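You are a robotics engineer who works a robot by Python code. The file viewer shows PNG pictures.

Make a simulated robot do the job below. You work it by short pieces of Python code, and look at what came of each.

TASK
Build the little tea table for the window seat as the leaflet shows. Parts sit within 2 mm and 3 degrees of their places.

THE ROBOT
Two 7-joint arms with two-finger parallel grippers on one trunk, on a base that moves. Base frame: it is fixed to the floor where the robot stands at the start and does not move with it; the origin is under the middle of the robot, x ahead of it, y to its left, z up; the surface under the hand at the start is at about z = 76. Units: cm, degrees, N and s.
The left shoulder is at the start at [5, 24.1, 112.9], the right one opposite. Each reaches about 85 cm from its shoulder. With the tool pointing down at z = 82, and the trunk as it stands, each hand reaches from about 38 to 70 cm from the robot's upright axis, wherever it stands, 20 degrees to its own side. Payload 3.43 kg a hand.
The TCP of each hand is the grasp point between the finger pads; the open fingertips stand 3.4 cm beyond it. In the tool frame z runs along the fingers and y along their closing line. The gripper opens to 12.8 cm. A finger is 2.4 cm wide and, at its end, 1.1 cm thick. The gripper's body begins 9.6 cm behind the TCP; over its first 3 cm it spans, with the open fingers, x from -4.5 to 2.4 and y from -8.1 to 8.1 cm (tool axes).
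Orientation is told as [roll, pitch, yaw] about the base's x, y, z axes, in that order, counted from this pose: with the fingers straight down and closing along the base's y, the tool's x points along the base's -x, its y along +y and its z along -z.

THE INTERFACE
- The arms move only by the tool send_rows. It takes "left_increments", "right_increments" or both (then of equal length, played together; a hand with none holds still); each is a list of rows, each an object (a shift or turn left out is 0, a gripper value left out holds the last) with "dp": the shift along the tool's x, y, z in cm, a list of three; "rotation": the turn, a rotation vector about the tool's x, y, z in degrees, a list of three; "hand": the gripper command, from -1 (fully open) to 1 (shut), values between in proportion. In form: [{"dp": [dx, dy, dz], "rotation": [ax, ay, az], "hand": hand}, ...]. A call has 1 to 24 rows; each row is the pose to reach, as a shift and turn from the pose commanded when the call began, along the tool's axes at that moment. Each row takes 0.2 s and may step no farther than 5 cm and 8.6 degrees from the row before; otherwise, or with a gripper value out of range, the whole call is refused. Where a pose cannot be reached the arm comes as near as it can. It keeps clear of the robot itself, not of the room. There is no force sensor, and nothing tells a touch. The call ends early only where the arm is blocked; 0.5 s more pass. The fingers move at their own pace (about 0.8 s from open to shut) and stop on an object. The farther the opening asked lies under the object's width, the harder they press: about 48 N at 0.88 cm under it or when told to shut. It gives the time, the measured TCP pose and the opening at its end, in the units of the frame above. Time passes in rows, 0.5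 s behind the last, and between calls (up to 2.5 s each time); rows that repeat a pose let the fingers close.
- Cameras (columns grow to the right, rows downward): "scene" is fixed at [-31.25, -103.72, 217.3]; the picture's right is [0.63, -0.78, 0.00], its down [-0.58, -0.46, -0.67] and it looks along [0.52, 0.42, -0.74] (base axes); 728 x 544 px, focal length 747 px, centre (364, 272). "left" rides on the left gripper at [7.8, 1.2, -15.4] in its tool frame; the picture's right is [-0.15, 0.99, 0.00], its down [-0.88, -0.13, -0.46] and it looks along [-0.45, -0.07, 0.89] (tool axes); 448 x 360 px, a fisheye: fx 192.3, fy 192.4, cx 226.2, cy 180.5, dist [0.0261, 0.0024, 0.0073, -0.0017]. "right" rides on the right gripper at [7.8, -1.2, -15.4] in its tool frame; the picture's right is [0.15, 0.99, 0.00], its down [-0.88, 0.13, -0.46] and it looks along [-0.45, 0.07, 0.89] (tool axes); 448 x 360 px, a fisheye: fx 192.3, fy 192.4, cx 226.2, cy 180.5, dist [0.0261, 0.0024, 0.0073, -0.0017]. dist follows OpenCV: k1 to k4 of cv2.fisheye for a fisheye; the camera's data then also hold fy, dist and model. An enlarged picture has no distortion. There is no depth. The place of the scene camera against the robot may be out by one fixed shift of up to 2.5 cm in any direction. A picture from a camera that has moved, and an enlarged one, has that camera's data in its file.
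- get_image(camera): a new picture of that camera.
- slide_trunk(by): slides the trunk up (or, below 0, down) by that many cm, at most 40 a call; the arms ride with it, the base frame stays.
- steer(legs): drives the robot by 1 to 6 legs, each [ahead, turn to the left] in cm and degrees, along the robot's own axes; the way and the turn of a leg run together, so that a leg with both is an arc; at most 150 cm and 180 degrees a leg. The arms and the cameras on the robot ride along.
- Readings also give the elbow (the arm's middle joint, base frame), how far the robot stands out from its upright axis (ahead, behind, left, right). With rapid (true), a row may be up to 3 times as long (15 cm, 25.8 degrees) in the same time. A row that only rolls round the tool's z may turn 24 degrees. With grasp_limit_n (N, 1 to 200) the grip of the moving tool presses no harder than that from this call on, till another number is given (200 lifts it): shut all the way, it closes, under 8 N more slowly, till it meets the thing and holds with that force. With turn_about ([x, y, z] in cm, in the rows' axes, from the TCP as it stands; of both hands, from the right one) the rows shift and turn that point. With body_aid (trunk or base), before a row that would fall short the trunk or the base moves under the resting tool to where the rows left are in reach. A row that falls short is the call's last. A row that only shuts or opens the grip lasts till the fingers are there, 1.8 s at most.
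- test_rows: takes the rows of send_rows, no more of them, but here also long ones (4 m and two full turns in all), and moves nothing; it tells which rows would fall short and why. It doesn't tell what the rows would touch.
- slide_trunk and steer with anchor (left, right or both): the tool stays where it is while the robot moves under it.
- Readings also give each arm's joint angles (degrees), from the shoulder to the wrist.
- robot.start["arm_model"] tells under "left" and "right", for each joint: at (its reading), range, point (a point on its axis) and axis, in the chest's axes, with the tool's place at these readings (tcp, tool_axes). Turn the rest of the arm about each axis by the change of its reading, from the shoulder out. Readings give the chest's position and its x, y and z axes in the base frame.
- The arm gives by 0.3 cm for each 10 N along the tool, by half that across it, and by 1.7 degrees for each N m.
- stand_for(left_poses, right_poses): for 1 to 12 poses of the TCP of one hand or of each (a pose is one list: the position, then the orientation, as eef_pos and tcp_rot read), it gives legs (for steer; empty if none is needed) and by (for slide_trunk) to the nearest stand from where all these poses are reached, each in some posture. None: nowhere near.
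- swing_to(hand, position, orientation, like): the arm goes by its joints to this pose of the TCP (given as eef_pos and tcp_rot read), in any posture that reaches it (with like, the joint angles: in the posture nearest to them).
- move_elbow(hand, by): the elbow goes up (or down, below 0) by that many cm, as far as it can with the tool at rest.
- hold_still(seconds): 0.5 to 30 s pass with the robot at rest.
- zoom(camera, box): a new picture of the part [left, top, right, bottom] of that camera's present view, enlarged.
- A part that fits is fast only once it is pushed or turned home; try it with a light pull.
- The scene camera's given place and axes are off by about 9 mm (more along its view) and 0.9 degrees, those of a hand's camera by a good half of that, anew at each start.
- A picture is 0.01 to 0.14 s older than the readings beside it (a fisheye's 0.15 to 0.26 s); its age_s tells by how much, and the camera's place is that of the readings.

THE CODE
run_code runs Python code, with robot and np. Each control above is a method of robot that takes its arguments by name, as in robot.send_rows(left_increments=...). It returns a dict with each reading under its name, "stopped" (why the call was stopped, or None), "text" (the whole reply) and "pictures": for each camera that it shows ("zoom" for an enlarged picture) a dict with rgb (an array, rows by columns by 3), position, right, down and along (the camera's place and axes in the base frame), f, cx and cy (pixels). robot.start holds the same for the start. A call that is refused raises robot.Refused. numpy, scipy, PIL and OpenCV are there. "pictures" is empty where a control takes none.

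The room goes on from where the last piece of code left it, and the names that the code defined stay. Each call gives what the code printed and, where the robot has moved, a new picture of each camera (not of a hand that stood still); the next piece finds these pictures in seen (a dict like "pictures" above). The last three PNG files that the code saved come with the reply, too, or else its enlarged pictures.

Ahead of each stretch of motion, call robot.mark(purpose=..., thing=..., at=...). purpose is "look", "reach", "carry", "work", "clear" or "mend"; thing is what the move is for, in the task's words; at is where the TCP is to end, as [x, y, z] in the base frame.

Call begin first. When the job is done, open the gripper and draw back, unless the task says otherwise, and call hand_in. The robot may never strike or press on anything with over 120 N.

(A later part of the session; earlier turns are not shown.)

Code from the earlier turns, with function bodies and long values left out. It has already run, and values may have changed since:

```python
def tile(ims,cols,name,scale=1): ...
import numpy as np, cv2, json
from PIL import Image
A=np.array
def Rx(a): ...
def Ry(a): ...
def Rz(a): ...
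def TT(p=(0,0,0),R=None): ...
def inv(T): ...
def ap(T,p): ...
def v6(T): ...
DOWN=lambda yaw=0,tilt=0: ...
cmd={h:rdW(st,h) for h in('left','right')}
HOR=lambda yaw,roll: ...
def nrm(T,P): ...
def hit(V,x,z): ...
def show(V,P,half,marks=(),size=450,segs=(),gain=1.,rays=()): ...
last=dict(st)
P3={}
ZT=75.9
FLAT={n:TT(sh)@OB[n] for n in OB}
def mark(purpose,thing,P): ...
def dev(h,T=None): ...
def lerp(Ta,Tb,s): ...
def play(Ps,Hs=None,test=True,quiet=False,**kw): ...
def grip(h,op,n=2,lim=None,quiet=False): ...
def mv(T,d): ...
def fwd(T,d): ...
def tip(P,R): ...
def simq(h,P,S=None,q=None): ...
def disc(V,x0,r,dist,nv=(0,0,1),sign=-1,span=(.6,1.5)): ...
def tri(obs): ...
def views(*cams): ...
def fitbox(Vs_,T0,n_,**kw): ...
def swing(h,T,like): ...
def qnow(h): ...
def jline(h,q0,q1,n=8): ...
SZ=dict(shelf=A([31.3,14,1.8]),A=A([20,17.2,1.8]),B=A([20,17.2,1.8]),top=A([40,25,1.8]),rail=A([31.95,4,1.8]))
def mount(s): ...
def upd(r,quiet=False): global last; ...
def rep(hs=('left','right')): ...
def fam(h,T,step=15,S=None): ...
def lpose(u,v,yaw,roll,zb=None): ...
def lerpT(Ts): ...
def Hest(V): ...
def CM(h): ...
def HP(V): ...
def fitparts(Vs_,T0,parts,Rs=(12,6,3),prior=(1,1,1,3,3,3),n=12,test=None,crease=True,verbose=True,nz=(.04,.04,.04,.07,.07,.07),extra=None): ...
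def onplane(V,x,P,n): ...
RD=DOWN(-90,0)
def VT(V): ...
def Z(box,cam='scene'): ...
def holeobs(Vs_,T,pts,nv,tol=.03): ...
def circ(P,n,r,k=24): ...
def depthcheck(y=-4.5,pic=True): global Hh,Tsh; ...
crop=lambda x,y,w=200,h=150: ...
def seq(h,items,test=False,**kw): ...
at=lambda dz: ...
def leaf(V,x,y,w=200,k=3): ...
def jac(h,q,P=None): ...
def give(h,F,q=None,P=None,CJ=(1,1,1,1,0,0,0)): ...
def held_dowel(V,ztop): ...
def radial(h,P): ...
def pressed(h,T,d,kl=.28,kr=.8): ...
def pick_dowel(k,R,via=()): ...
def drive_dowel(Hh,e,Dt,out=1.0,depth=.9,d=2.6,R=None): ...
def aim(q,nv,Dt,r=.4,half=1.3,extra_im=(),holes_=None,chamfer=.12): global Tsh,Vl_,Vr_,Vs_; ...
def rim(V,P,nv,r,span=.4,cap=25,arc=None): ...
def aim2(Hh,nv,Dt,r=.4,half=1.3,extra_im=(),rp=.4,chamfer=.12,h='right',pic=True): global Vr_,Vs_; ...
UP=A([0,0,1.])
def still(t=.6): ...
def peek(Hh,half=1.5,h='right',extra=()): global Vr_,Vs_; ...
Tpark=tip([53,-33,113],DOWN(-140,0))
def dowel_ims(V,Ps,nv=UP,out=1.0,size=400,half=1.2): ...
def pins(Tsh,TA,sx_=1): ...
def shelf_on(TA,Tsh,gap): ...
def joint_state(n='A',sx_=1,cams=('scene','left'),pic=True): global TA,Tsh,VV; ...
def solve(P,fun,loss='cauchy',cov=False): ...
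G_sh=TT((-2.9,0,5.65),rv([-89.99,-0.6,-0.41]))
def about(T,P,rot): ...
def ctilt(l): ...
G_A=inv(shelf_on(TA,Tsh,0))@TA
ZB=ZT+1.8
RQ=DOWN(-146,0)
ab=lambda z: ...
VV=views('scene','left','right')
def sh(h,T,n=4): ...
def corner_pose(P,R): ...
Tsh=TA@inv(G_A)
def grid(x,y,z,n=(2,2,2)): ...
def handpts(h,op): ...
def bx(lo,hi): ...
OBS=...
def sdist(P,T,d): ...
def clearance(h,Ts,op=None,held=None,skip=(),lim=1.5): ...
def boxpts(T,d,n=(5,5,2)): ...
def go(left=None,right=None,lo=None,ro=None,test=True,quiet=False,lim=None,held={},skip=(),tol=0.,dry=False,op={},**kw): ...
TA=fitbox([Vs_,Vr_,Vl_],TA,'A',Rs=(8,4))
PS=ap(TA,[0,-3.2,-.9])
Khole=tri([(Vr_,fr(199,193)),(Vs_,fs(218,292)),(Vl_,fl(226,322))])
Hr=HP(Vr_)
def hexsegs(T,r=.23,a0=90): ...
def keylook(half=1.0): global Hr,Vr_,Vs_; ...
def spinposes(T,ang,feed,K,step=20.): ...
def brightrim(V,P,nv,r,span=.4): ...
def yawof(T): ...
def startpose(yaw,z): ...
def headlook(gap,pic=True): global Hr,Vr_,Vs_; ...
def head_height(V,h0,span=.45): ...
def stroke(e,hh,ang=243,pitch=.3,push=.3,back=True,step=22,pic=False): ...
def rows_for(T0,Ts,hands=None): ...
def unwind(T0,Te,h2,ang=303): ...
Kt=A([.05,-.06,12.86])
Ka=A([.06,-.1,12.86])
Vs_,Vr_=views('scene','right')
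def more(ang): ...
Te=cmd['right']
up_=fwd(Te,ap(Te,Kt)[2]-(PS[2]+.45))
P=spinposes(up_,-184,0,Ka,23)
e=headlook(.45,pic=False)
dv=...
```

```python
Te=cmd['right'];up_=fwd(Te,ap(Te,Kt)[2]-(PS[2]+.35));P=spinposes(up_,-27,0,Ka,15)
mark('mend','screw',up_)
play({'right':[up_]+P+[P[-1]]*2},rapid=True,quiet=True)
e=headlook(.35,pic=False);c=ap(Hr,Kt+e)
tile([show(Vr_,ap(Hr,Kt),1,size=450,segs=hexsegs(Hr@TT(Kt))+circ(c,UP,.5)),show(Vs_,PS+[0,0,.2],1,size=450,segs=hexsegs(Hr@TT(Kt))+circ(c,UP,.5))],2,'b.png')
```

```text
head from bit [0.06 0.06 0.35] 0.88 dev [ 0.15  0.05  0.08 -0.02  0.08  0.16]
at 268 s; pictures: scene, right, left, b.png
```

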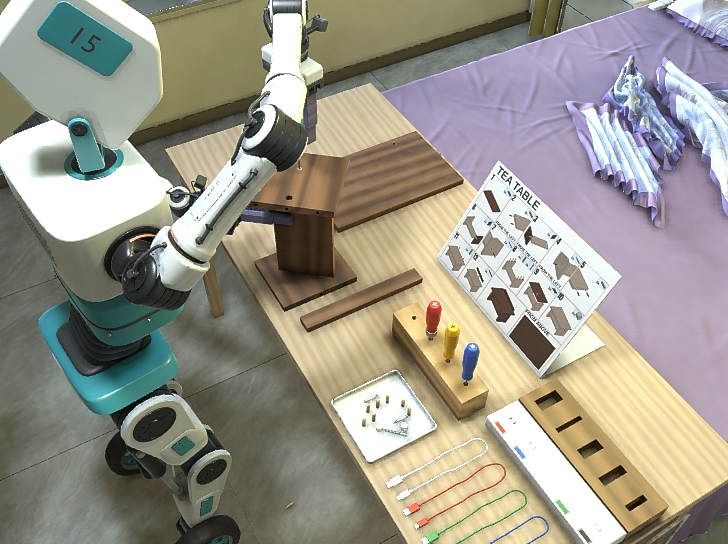

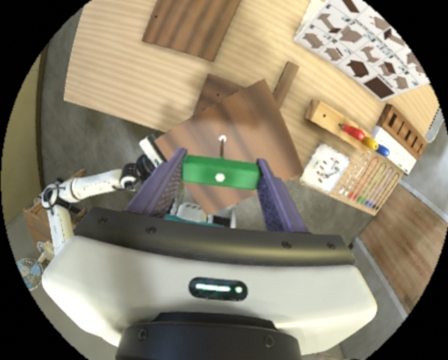

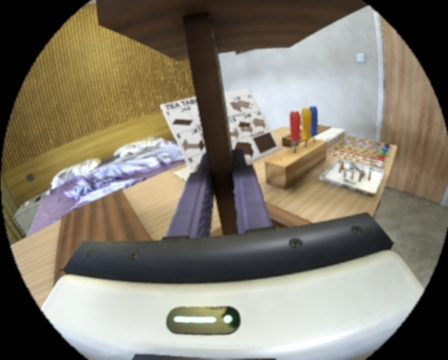

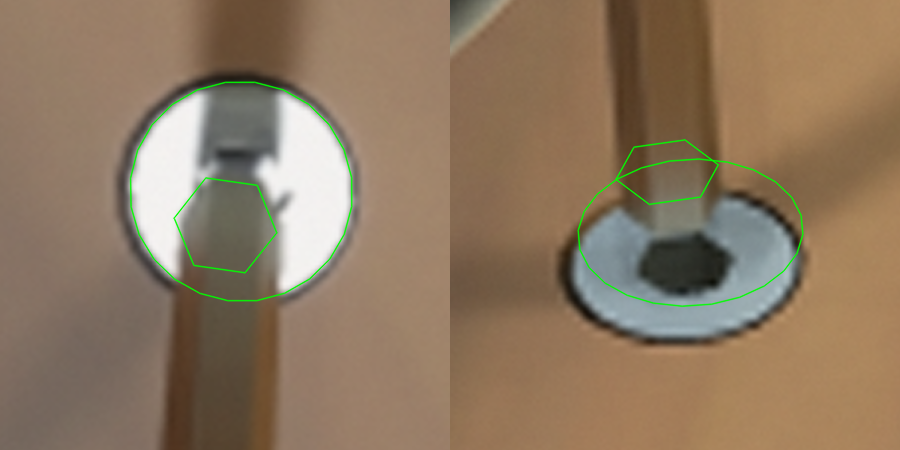

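```python
Kt=A([.06,-.02,12.86]);Ka=A([.07,-.06,12.86]);stroke.ims=[]
mark('work','screw',fwd(cmd['right'],.8))
_,dv=stroke(A([.06,.01,.35]),-.05,14,back=False,step=15)
for a_ in(12,)*6:
    if dv[5]>3.0 or dv[5]<.8:break
    dv=more(a_)
if stroke.ims:tile(stroke.ims,6,'a.png')
```

```text
t 269.4 head -0.05 score 0.81 bit under head 0.15 dev [ 0.05  0.01  0.39 -0.43  0.38  2.08] left [-0.27 -0.65 -1.1 ] op 7.51
yaw 167 dev [ 0.06 -0.08  0.29 -0.71  0.42  3.56] left [-0.25 -0.54 -2.1 ] op 7.51 q7 69.9
at 270 s; pictures: scene, right, left, a.png
```

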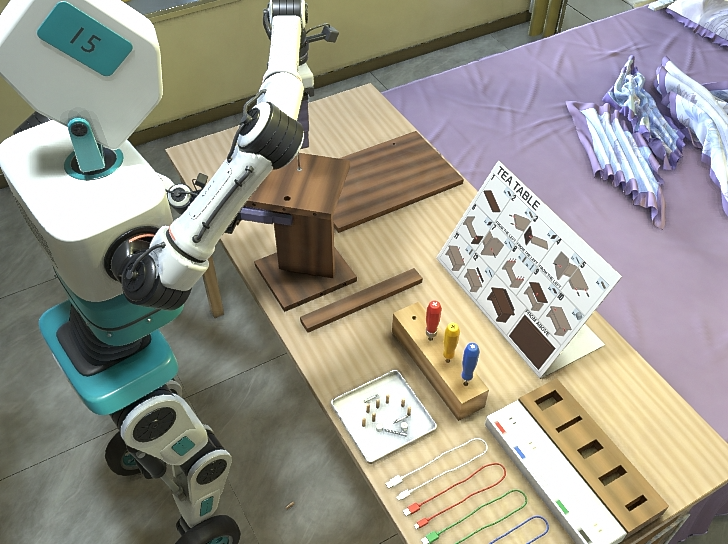

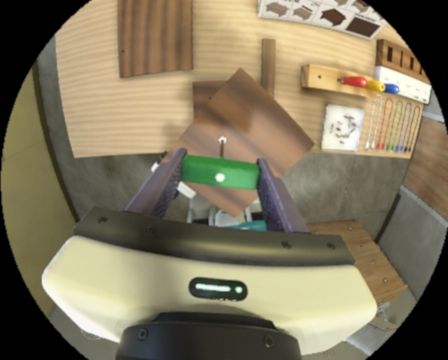

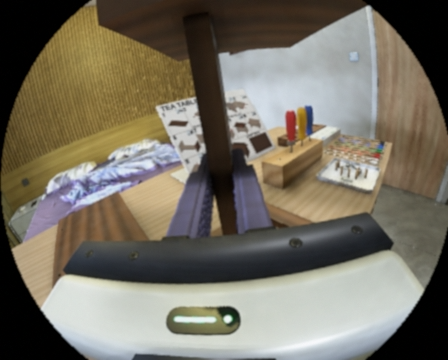

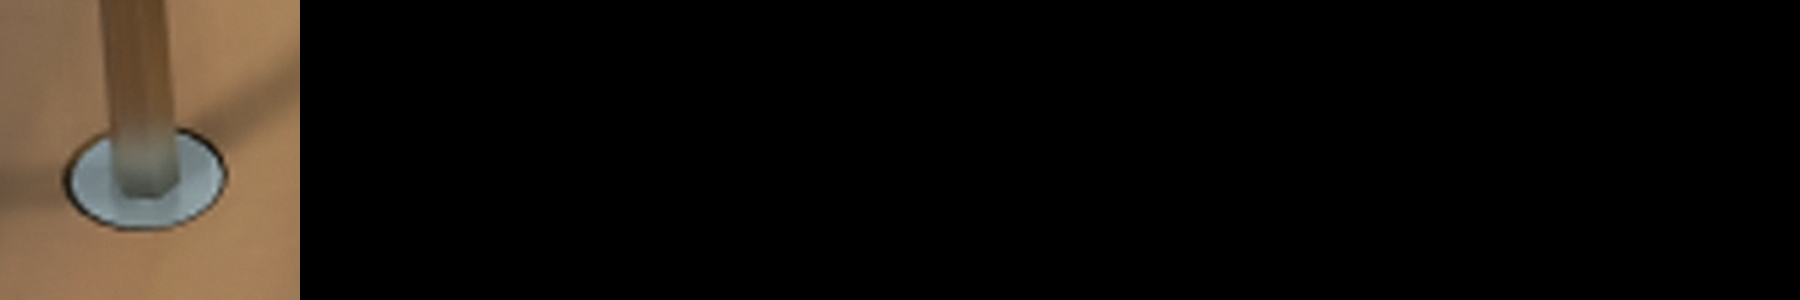

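```python
OBS.pop('screw',None)
Te=spinposes(cmd['right'],-6,0,Ka,15)[-1]
RKv=DOWN(-90,0);TKin=TT(A([Khole[0]-.05,Khole[1]+.08,76.66])-RKv@Kt,RKv)
mark('carry','hex key',TKin)
go(right=[Te,(fwd(Te,-3),1.5),TT((68,-13,126),DOWN(-130,0)),mv(TKin,[0,0,13]),(mv(TKin,[0,0,7.2]),2)],held={'right':[Kt]},skip=[('held','A')],hold=2,w=8.3)
def rack_look(Khole,Kt,r=.55):
    Vr,=views('right');H=HP(Vr);c=rim(Vr,Khole,UP,r);e=ap(inv(H),c)-Kt;print('rack hole from bit',e,round(rim.sc,2))
    tile([show(Vr,Khole,1.5,size=350,segs=circ(c,UP,r)+hexsegs(H@TT(Kt)))],1,'b.png');return e
e=rack_look(Khole,Kt)
```

```text
near right {'held/rack': (0.86, 19, 22)}
R t 274.6 tip [ 74.3  -22.51  93.32] dev [ 0.27 -0.04 -0.02 -0.3  -0.1   0.  ] cam  op 7.51 q [101, 44, -113, 71, -77, 79, -58]
rack hole from bit [ 0.04 -0.22  0.9 ] 0.43
at 275 s; pictures: scene, right, left, b.png
```

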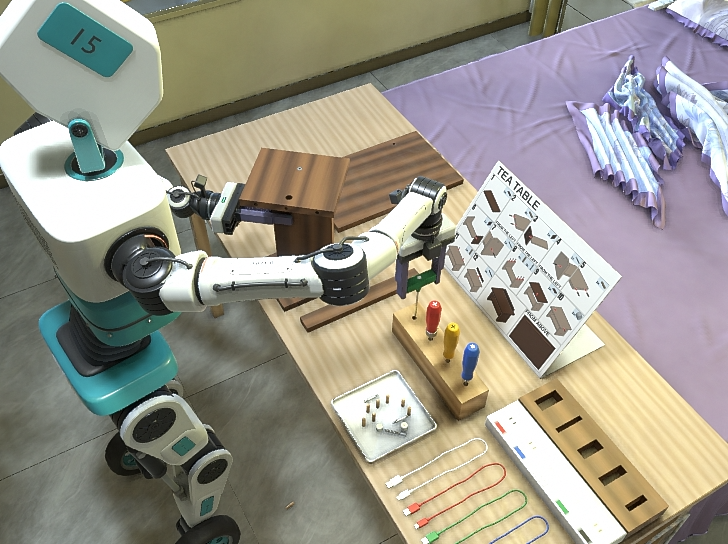

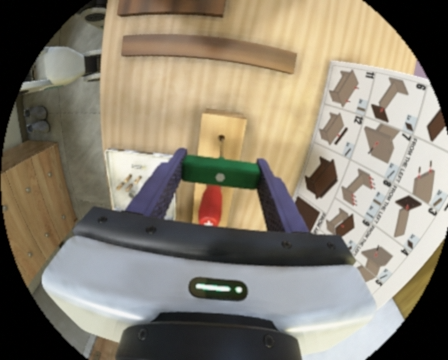

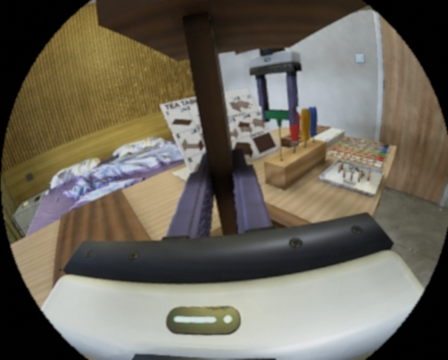

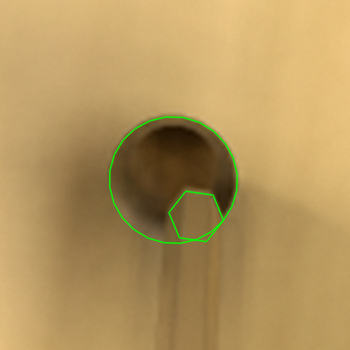

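```python
T0=cmd['right']@TT((e[0],e[1],0));TKin=fwd(T0,7.15)
seq('right',[(fwd(T0,.3),1,None),(TKin,6,None),(None,1,9.6)])
Tl=lpose(61.5,6.5,-40,-180,ZB+1.8-.1);C=cmd['left']
asm=lambda:np.vstack([boxpts(G_sh,SZ['shelf']),boxpts(G_sh@G_A,SZ['A'])])
for k in('A','shelf'):OBS.pop(k,None)
wl=[mv(C,[0,0,4]),TT((C[0,3],C[1,3]+3,102),HOR(-40,-90)),mv(Tl,[0,1,7]),(Tl,1.5)]
Pd=P3['d4'];wr=[fwd(TKin,-6),tip([68,-30,100],RD),tip(Pd+[0,0,6],RD)]
mark('carry','shelf with side board',Tl)
go(left=wl,right=wr,ro=[(.3,1.6)],held={'left':asm()},op={'right':9.6},hold=2,w=8,tol=-.2)
VV=views('scene','left','right')
TA=fitbox(VV[:2],HP(VV[1])@G_sh@G_A,'A');Tsh=fitbox(VV[:2],TA@inv(G_A),'shelf');print(v6(inv(Tsh@G_A)@TA),v6(inv(HP(VV[1]))@Tsh),Tsh[:3,0])
```

```text
R t 276.7 tip [ 74.08 -22.47  86.17] dev [ 0.03  0.08  0.06  0.2  -0.   -0.1 ] cam  op 9.58 q [94, 43, -115, 69, -79, 70, -58]
near left {'held/B': (-0.21, 29, 32)}
Traceback (most recent call last):
  File "code99", line 10, in <module>
    go(left=wl,right=wr,ro=[(.3,1.6)],held={'left':asm()},op={'right':9.6},hold=2,w=8,tol=-.2)
    ~~^^^^^^^^^^^^^^^^^^^^^^^^^^^^^^^^^^^^^^^^^^^^^^^^^^^^^^^^^^^^^^^^^^^^^^^^^^^^^^^^^^^^^^^^
RuntimeError: would touch {'held/B': (-0.21, 29, 32)}
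at 277 s; pictures: scene, right
```

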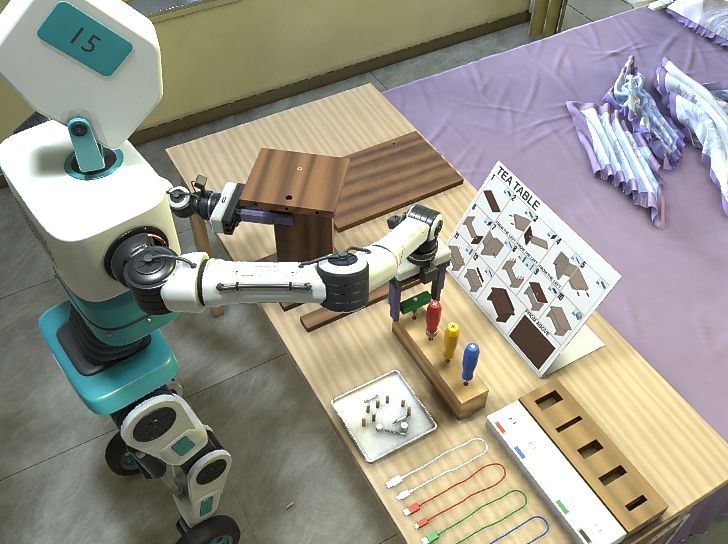

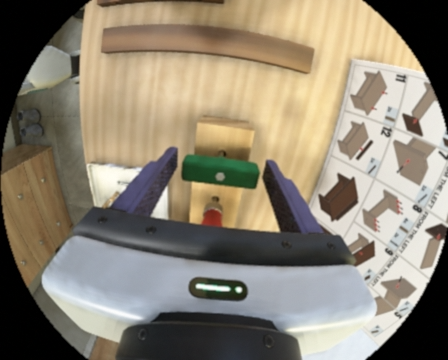

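```python
s='''
def lpose(u,v,yaw,roll,zb=None):
    R=HOR(yaw,roll)@Rx(-90);return TT([u,v,(ZT if zb is None else zb)+15.65],R)@inv(G_sh)
def asm(): return np.vstack([boxpts(G_sh,SZ['shelf'])]+[boxpts(G_sh@G,SZ['A']) for G in SIDES])
'''
open('lib.py','a').write(s);exec(s);SIDES=[G_A]
OBS['tkey']=bx((70.1,-23.6,83),(78.1,-21,89.7))
Tl=lpose(61.5,6.5,-40,-180,ZB+1.8-.1)
wl=[mv(C,[0,0,4]),TT((C[0,3],C[1,3]+3,102),HOR(-40,-90)),mv(Tl,[0,1,7]),(Tl,1.5)]
wr=[fwd(TKin,-6),fwd(TKin,-12),tip([64,-33,96],RD),tip(Pd+[0,0,6],RD)]
go(left=wl,right=wr,ro=[(.3,1.6)],held={'left':asm()},op={'right':9.6},hold=2,w=8,tol=-.2)
VV=views('scene','left','right')
TA=fitbox(VV[:2],HP(VV[1])@G_sh@G_A,'A');Tsh=fitbox(VV[:2],TA@inv(G_A),'shelf');print(v6(inv(Tsh@G_A)@TA),v6(inv(HP(VV[1]))@Tsh),Tsh[:3,0])
```

```text
near left {'held/B': (-0.1, 29, 32)}
near right {'finger/drivers': (0.46, 16, 32), 'finger/tkey': (0.78, 0, 32)}
L t 284.2 tip [59.75  7.96 92.23] dev [ 0.05 -0.02  0.1   0.1  -0.14 -0.11] cam  op 1.77 q [0, 32, -44, 111, 7, 1, 16]
R t 284.2 tip [ 61.99 -40.09  85.35] dev [ 0.14  0.01  0.05  0.2  -0.1  -0.1 ] cam  op 1.6 q [98, 78, -118, 91, -88, 70, -70]
fit [('scene', 46), ('left', 34)] in 76 med 0.28 pos [63.51  8.89 78.74] d [-0.04 -0.07  0.09 -0.05  0.13 -0.08] sd [0.02 0.03 0.04 0.08 0.07 0.04] [-0.03 -0.02 -0.02 -0.01  0.06  0.03]
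fit [('scene', 57), ('left', 25)] in 81 med 0.34 pos [61.46  6.49 95.32] d [-0.02  0.07  0.04  0.03 -0.16  0.04] sd [0.02 0.03 0.04 0.07 0.04 0.06] [-0.02 -0.    0.02 -0.02 -0.03  0.02]
[ 0.04 -0.07 -0.05 -0.12  0.1  -0.04] [ -3.    -0.01   5.62 -89.93  -0.59  -0.42] [ 0.  0. -1.]
at 284 s; pictures: scene, right, left
```

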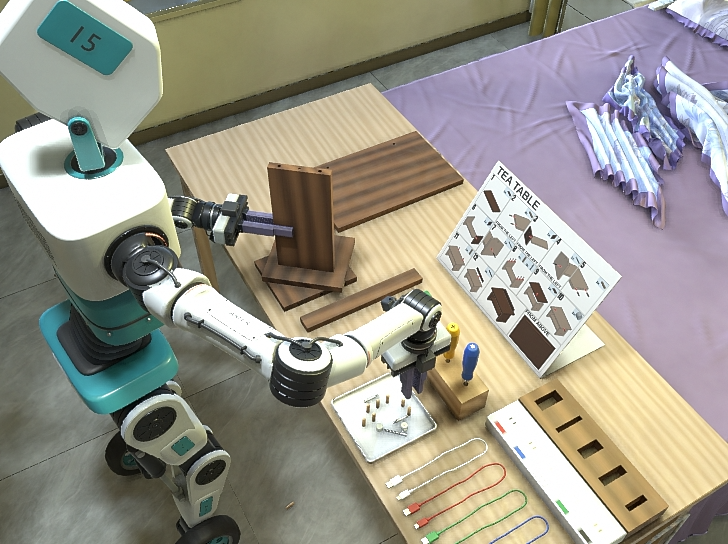

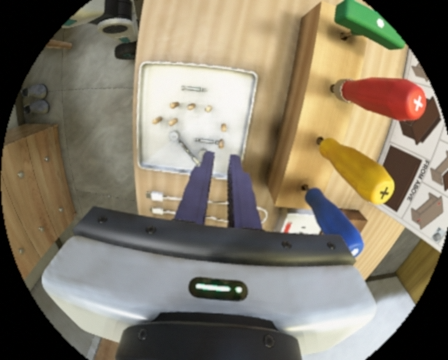

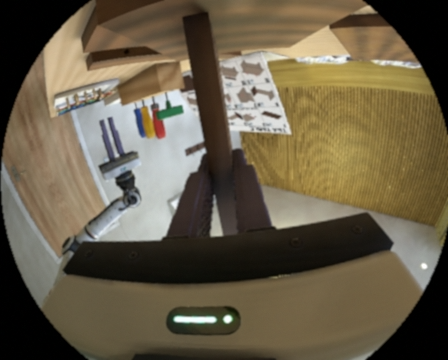

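```python
s='''
def refresh_dowels(V,keys):
    for k in keys:
        P=P3[k];x=disc(V,nrm(VT(V),P),.28,np.linalg.norm(P-VT(V)[:3,3]));print(k,(hit(V,x,P[2])-P)[:2],round(disc.r,2),end='; ')
    print()
def pick_dowel(k,R,via=()):
    P=P3[k];Tg=tip(P-[0,0,.9],R);mark('reach','dowel',Tg)
    go(right=list(via)+[mv(Tg,[0,0,4]),(Tg,1.3)],ro=1.6,quiet=True,op={'right':1.6});grip('right',0,quiet=True)
    V,=views('right');H=HP(V);q=ap(inv(H),P);dx=held_dowel(V,q[2]);print('dowel top in tool: from map',q,'seen x',round(dx,2),'op',last['right_opening'])
    assert .5<last['right_opening']<.8
    im=show(V,ap(H,[0,0,3.3]),1.5,size=400,segs=circ(ap(H,[dx,0,q[2]]),H[:3,2],.28),gain=1.8)
    return A([dx,.015,q[2]+3.]),im
def hover_dowel(Hh,Dt,R,via,im0):
    Th=TT(Hh+[0,0,.75]-R@Dt,R);mark('carry','dowel',tip(Hh+[0,0,.1],R))
    go(right=[mv(cmd['right'],[0,0,7])]+list(via)+[mv(Th,[0,-1.5,3]),(Th,1.2)],held={'right':[Dt]},hold=3,quiet=True)
    return aim2(Hh,UP,Dt,extra_im=[im0])
def enter_dowel(Hh,e,Dt):
    T0=cmd['right']@TT((e[0],e[1],0));mark('work','dowel',tip(Hh+[0,0,1],T0[:3,:3]));V,=views('right');d0=dev('right',HP(V))[2]
    seq('right',[(fwd(T0,.15),2,None),(fwd(T0,e[2]+.1),3,None),(fwd(T0,e[2]+.95),3,None),(None,1,None)],quiet=True)
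    V,=views('right');dz=dev('right',HP(V))[2]-d0;dx=held_dowel(V,Dt[2]-3)-Dt[0];print('entered: give',round(dz,2),'top shift',round(dx,2))
    if dz>.68 or abs(dx)>.07:raise RuntimeError('dowel did not enter')
    return T0
def home_dowel(Hh,e,Dt,T0,out=1.0,deep=1.4,give1=1.15,d=2.6):
    Tin=fwd(T0,e[2]+deep);top=fwd(T0@TT((Dt[0],0,0)),e[2]+Dt[2]-3.4);ab=lambda z:mv(top,[0,0,z])
    seq('right',[(pressed('right',Tin,give1,kl=.1,kr=.5),4,None),(Tin,2,None),(None,1,1.5),(ab(3-deep+.9),2,None),(None,1,0),(ab(3-deep+.1),1,None),(pressed('right',ab(out+.1),d,kl=.12,kr=.7),7,None),(None,1,None)],quiet=True)
    V,=views('right');H=HP(V);print('pressed: give',round(dev('right',H)[2],2),'hole in tool',ap(inv(H),Hh)-[0,0,3.4])
    return ab
'''
open('lib.py','a').write(s);exec(s)
refresh_dowels(VV[2],['d0','d1','d2','d3','d4','d6','d7'])
OBS.update(A=(TA,SZ['A']),shelf=(Tsh,SZ['shelf']))
H2=sorted([ap(Tsh,[-15.65,y,0]) for y in(4.5,-4.5)],key=lambda p:-p[0]);print(H2)
Dt,im0=pick_dowel('d4',RD)
e=hover_dowel(H2[0],Dt,RQ,[tip([62,-22,108],DOWN(-115,0))],im0)
```

```text
d0 [ 0.03 -0.01] 0.29; d1 [-0.01 -0.01] 0.29; d2 [-0.01  0.03] 0.26; d3 [ 0.01 -0.05] 0.29; d4 [-0.01 -0.04] 0.25; d6 [-0.03  0.01] 0.25; d7 [-0.04  0.01] 0.25; 
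[array([ 64.87,   3.56, 110.98]), array([ 57.99,   9.37, 110.96])]
dowel top in tool: from map [ 0.09 -0.18  2.67] seen x -0.03 op 0.59
hole from tip [ 0.06 -0.12  0.66] score 0.42 0.05 scene hole [ 65.27   3.75 110.98] hand hole [ 64.94   3.63 110.98] hand-cmd [ 0.09 -0.07 -0.09  0.07 -0.05  0.01]
at 292 s; pictures: scene, right, left, b.png
```

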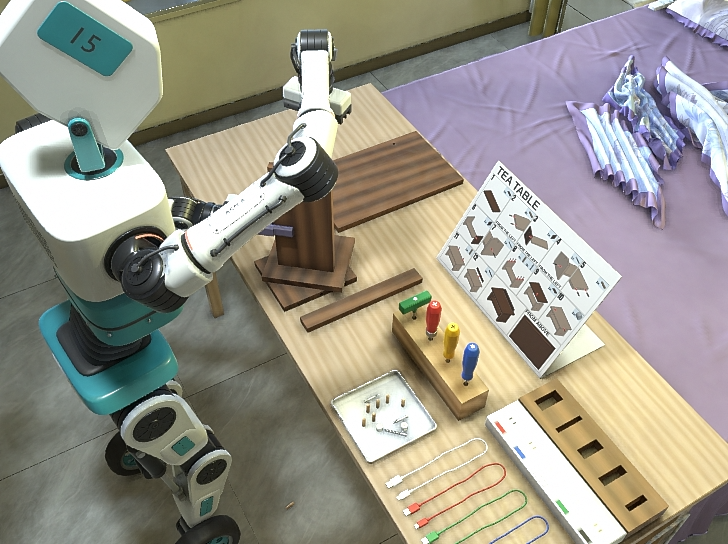

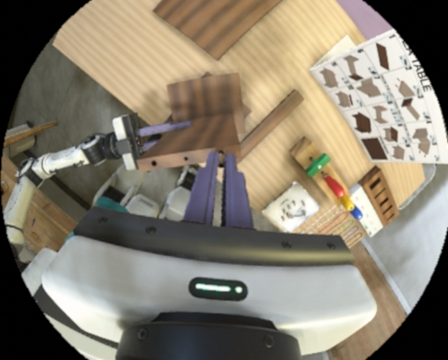

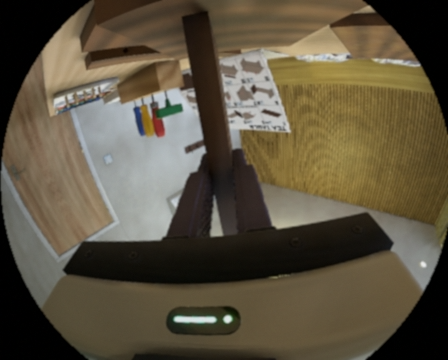

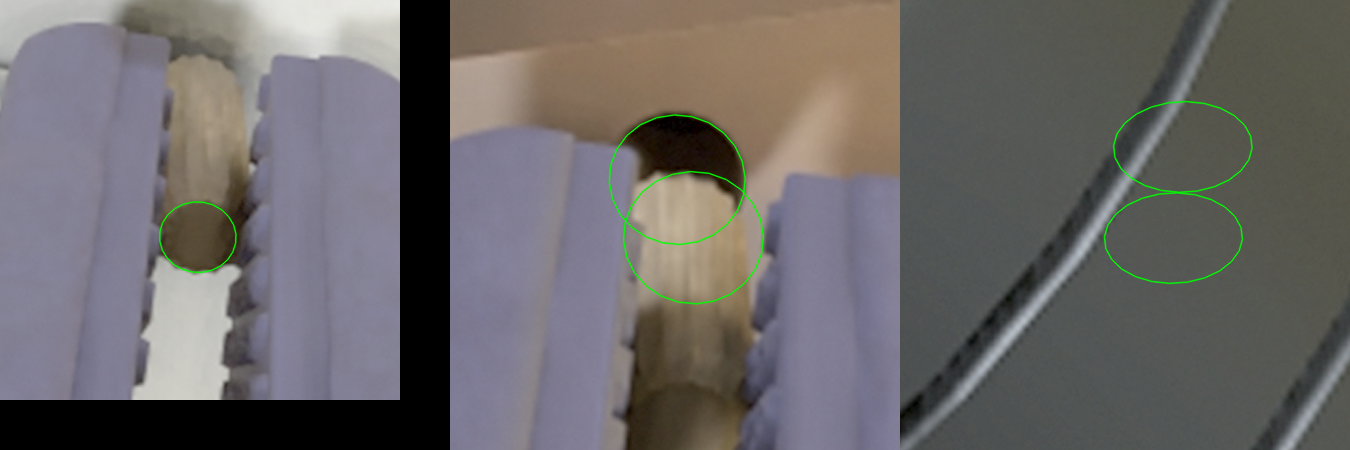

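```python
e=e+[0,.02,0];T0=enter_dowel(H2[0],e,Dt)
ab=home_dowel(H2[0],e,Dt,T0)
Dt,im0=pick_dowel('d3',RD,via=[(ab(2.5),1.5),ab(5),tip([62,-22,108],DOWN(-115,0))])
Vs_,=views('scene');im1=dowel_ims(Vs_,[H2[0]])[0]
e=hover_dowel(H2[1],Dt,RQ,[tip([60,-22,108],DOWN(-115,0))],im0);tile([im1],1,'a.png')
```

```text
entered: give 0.39 top shift 0.01
pressed: give 2.28 hole in tool [-0.03 -0.02  0.87]
dowel top in tool: from map [-0.1  -0.13  2.43] seen x -0.06 op 0.62
hole from tip [ 0.03 -0.17  0.79] score 0.35 0.07 scene hole [ 58.37   9.47 110.96] hand hole [ 58.08   9.39 110.96] hand-cmd [ 0.13 -0.15  0.04  0.06 -0.17  0.15]
at 310 s; pictures: scene, right, left, b.png, a.png
```

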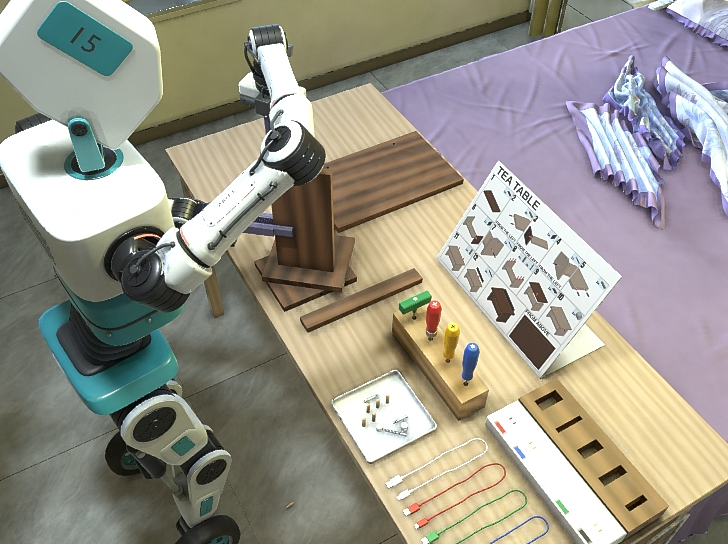

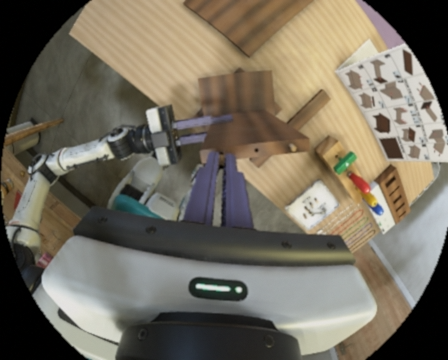

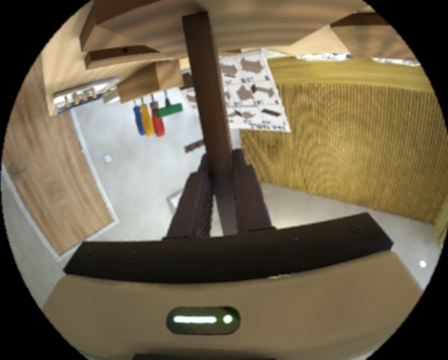

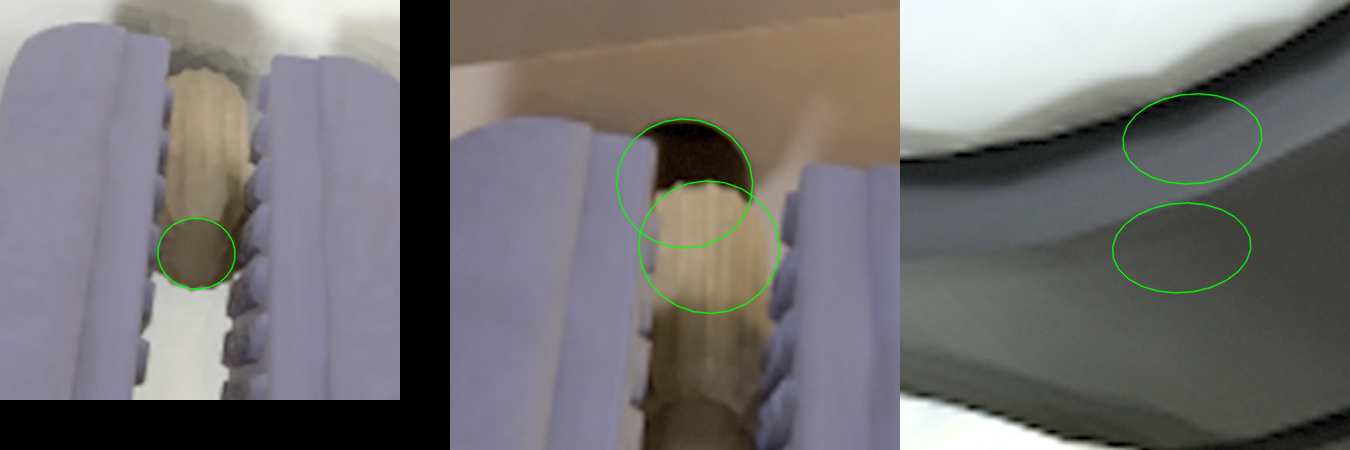

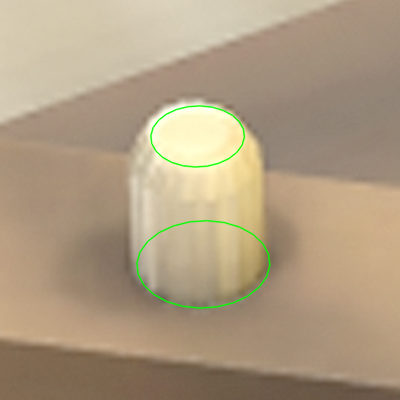

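```python
e=e+[0,.02,0];T0=enter_dowel(H2[1],e,Dt)
ab=home_dowel(H2[1],e,Dt,T0,d=2.7)
Tpark=tip([60,-22,100],Rz(90)@Ry(40)@HOR(0,0))
mark('clear','dowel',Tpark)
go(right=[(ab(2.5),1.5),ab(5),tip([60,-16,116],DOWN(-125,0))],hold=2)
VV=views('scene','left','right')
Tsh=fitbox(VV,Tsh,'shelf',Rs=(6,3));H2=sorted([ap(Tsh,[-15.65,y,0]) for y in(4.5,-4.5)],key=lambda p:-p[0])
tile(dowel_ims(VV[2],H2),2,'b.png')
TB=FLAT['B'];PB=ap(TB,[0,-3.2,.9]);yawB=np.degrees(np.arctan2(-TB[1,0],-TB[0,0]));print(PB,yawB)
TBh=lpose(PB[0],PB[1],yawB,0,ZB+1+1.)
for k in('A','shelf'):OBS.pop(k,None)
C=cmd['left'];wl=[mv(C,[0,1,7]),TT((57,14,103),HOR(-20,-90)),mv(TBh,[0,0,4]),(TBh,1.5)]
_=go(left=wl,held={'left':asm()},dry=True,w=8)
```

```text
entered: give 0.88 top shift 0.01
Traceback (most recent call last):
  File "code103", line 2, in <module>
    e=e+[0,.02,0];T0=enter_dowel(H2[1],e,Dt)
                     ~~~~~~~~~~~^^^^^^^^^^^^
RuntimeError: dowel did not enter
at 312 s; pictures: scene, right, left
```

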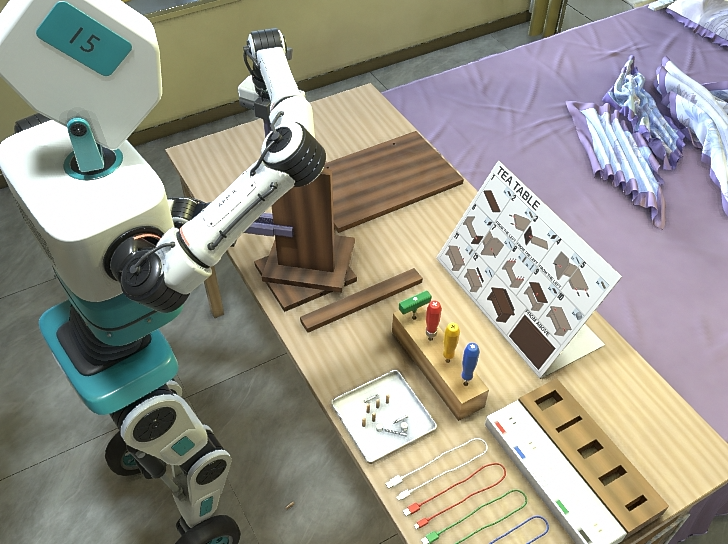

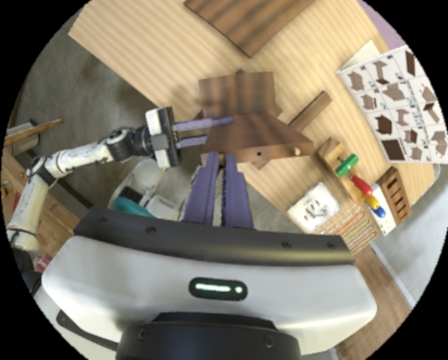

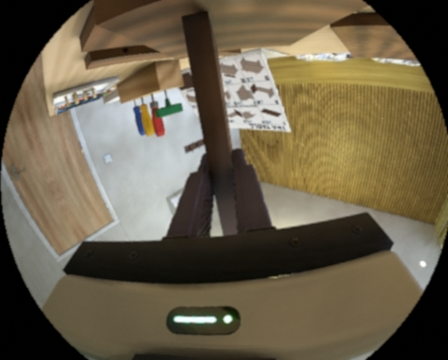

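```python
s=open('lib.py').read()
print(s[37900:])
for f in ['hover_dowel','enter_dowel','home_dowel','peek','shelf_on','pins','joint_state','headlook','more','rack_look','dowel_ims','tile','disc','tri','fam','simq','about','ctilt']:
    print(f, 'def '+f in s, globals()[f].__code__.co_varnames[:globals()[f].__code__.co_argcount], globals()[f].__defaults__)
rep()
print(last.keys())
```

```text
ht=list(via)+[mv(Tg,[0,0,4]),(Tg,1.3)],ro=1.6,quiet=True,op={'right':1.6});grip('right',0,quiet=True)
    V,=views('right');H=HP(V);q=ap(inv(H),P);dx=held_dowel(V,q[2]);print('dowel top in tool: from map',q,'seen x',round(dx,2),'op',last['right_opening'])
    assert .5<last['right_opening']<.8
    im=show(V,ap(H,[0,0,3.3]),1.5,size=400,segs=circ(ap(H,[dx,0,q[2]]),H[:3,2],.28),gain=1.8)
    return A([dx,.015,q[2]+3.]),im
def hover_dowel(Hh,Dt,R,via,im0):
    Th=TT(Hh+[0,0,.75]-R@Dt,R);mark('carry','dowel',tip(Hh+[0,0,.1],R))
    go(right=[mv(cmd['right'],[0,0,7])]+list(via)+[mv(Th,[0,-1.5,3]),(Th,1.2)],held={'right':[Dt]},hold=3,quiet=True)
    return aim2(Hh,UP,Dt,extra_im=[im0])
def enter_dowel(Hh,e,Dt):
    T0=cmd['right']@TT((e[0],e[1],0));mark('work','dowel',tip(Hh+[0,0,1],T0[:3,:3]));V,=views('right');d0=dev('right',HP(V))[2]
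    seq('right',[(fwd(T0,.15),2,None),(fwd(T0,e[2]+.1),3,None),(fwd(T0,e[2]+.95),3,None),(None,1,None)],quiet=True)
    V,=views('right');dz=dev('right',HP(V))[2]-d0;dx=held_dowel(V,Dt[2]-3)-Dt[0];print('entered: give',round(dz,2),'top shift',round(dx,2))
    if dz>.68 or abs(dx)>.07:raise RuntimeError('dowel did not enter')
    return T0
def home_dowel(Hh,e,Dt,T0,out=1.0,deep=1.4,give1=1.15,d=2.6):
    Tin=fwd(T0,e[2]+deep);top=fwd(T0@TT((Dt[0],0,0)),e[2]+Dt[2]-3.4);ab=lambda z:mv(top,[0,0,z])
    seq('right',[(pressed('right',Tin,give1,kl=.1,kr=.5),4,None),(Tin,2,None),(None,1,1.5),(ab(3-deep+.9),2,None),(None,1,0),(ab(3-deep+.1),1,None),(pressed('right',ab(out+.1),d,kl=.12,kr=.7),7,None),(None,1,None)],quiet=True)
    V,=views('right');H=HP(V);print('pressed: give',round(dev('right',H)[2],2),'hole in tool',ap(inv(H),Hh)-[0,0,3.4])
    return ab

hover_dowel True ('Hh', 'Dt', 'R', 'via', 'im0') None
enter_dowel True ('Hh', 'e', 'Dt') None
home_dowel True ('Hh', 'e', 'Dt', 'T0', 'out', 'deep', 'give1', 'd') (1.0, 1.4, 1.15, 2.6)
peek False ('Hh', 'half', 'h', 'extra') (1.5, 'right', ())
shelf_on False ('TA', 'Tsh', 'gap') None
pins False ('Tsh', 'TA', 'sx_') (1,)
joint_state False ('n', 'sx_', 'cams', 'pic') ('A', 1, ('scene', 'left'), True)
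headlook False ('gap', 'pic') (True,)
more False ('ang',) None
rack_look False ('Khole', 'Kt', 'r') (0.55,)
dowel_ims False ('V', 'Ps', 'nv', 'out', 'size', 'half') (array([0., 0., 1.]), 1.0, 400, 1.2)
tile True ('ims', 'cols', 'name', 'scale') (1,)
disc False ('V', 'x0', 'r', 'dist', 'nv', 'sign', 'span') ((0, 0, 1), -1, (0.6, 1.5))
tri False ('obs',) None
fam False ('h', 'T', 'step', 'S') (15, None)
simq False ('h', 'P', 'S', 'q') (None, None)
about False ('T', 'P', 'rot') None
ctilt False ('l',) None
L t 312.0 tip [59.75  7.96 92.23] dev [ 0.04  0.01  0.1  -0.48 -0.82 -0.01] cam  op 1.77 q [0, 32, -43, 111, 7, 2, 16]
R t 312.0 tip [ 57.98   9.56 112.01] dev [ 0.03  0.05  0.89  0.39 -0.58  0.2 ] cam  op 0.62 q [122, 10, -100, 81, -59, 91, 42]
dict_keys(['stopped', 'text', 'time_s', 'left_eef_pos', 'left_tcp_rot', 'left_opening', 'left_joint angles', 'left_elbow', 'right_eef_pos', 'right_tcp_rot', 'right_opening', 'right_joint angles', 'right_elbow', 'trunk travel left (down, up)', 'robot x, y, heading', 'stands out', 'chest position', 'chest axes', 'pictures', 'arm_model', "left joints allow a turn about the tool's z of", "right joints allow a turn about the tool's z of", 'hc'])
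at 312 s; pictures: none, as the robot has not moved
```

```python
Vs_,Vr_,Vl_=views('scene','right','left');Hr=HP(Vr_);Hh=H2[1]
print(Hh,Dt,'hole in tool',ap(inv(Hr),Hh)-Dt, dev('right',Hr))
sg=circ(Hh,UP,.4)+circ(ap(Hr,Dt-[0,0,.12]),Hr[:3,2],.4)
tile([show(Vr_,Hh+[0,0,.5],1.3,size=600,gain=1.6),show(Vr_,Hh+[0,0,.5],1.3,size=600,segs=sg,gain=1.6),show(Vs_,Hh+[0,0,.5],1.5,size=600,gain=1.6),show(Vs_,Hh+[0,0,.5],1.5,size=600,segs=sg,gain=1.6)],2,'b.png')
Image.fromarray(Vs_['p']['rgb']).save('s.png')
```

```text
[ 57.99   9.37 110.96] [-0.06  0.01  5.43] hole in tool [-0.1   0.12 -0.07] [ 0.02 -0.02  0.91  0.37 -0.55  0.13]
at 312 s; pictures: b.png, s.png
```

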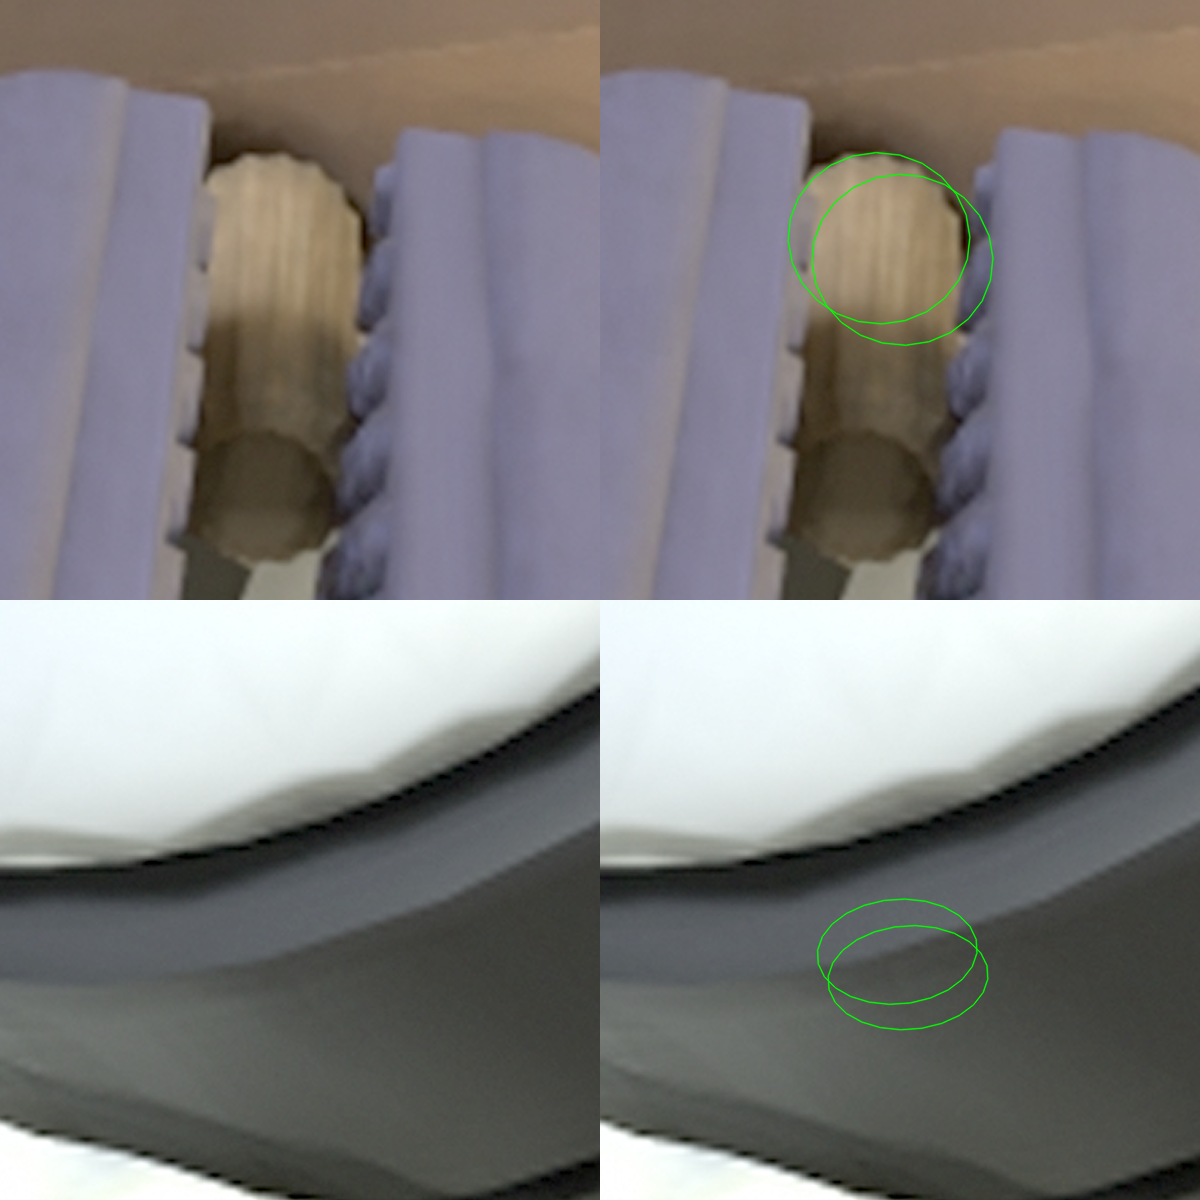

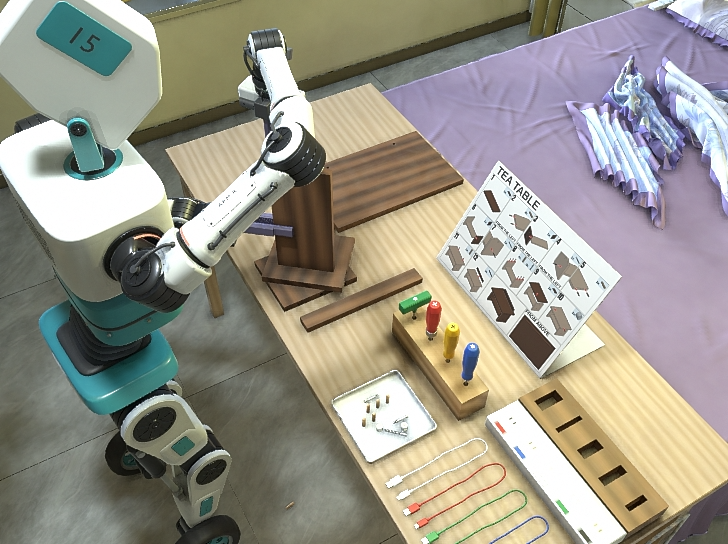

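```python
T=mv(cmd['right'],[0,0,1.9]);mark('mend','dowel',T)
seq('right',[(T,3,None),(None,3,None)],quiet=True)
e=aim2(H2[1],UP,Dt);print(held_dowel(Vr_,Dt[2]-3),Dt)
Hr=HP(Vr_);Pr=rim(Vr_,H2[1],UP,.4)
tile([show(Vr_,H2[1]+[0,0,.5],1.3,size=600,gain=1.8),show(Vr_,H2[1]+[0,0,.5],1.3,size=600,segs=circ(Pr,UP,.4)+circ(ap(Hr,Dt-[0,0,.12]),Hr[:3,2],.4)+circ(ap(Hr,Dt-[0,0,3]),Hr[:3,2],.28),gain=1.8)],2,'b.png')
```

```text
hole from tip [-0.17  0.05  0.98] score 0.35 0.02 scene hole [ 57.57   9.28 110.96] hand hole [ 57.96   9.41 110.96] hand-cmd [ 0.11  0.03  0.07  0.14 -0.21  0.11]
-0.04999999999999971 [-0.06  0.01  5.43]
at 313 s; pictures: scene, right, b.png
```

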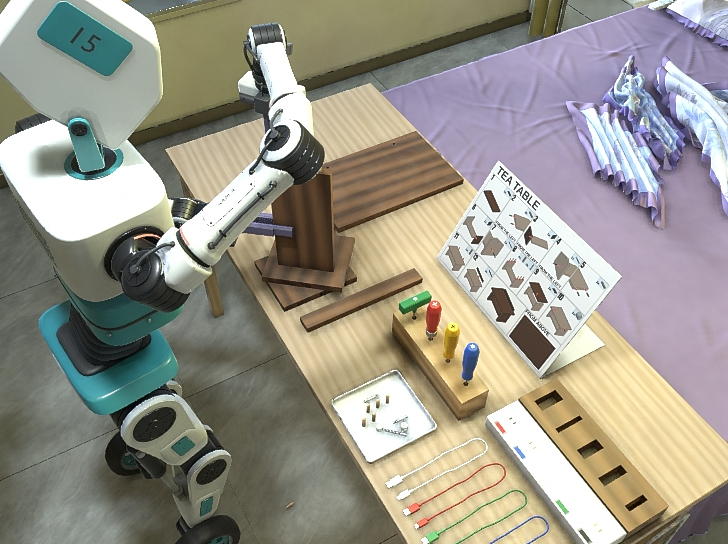

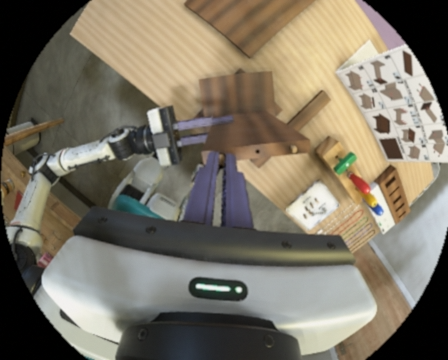

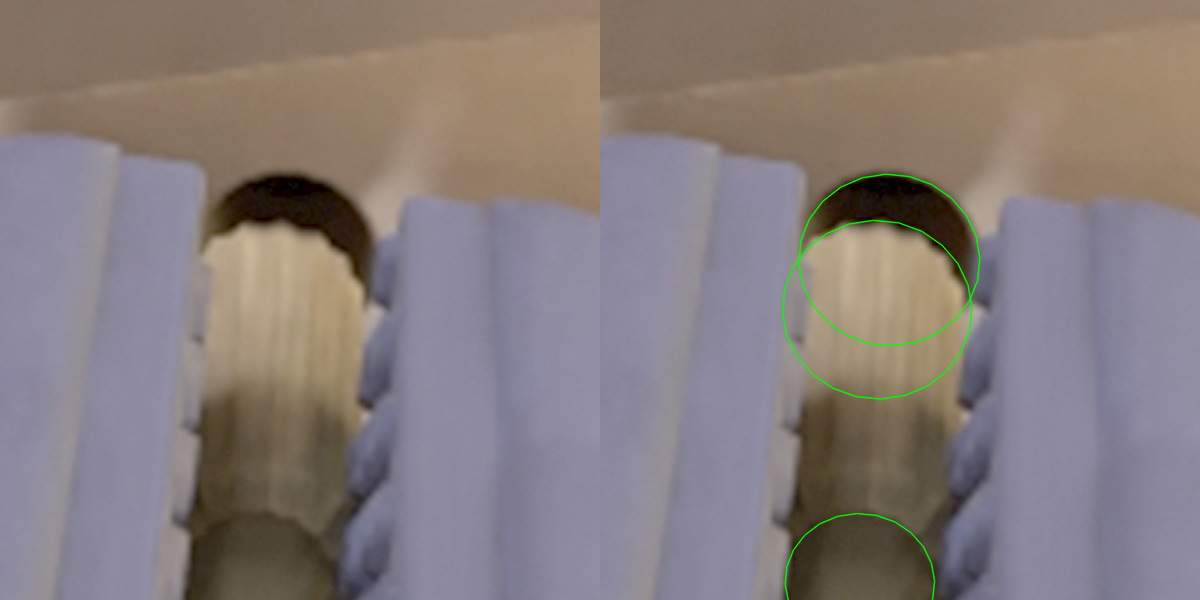

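```python
T=cmd['right']@TT((e[0],e[1],e[2]-.4));mark('mend','dowel',T)
seq('right',[(T,2,None),(None,2,None)],quiet=True)
e=aim2(H2[1],UP,Dt,pic=False)
Hr=HP(Vr_);Pr=rim(Vr_,H2[1],UP,.4,arc=None)
tile([show(Vr_,H2[1]+[0,0,.5],1.3,size=600,gain=1.8),show(Vr_,H2[1]+[0,0,.5],1.3,size=600,segs=circ(Pr,UP,.4)+circ(ap(Hr,Dt-[0,0,.12]),Hr[:3,2],.4)+circ(ap(Hr,Dt-[0,0,3]),Hr[:3,2],.28),gain=1.8)],2,'b.png')
```

```text
hole from tip [ 0.07 -0.04  0.33] score 0.35 0.05 scene hole [ 58.11   9.63 110.96] hand hole [ 57.95   9.43 110.96] hand-cmd [ 0.09 -0.02 -0.01  0.1  -0.11  0.17]
at 314 s; pictures: scene, right, b.png
```

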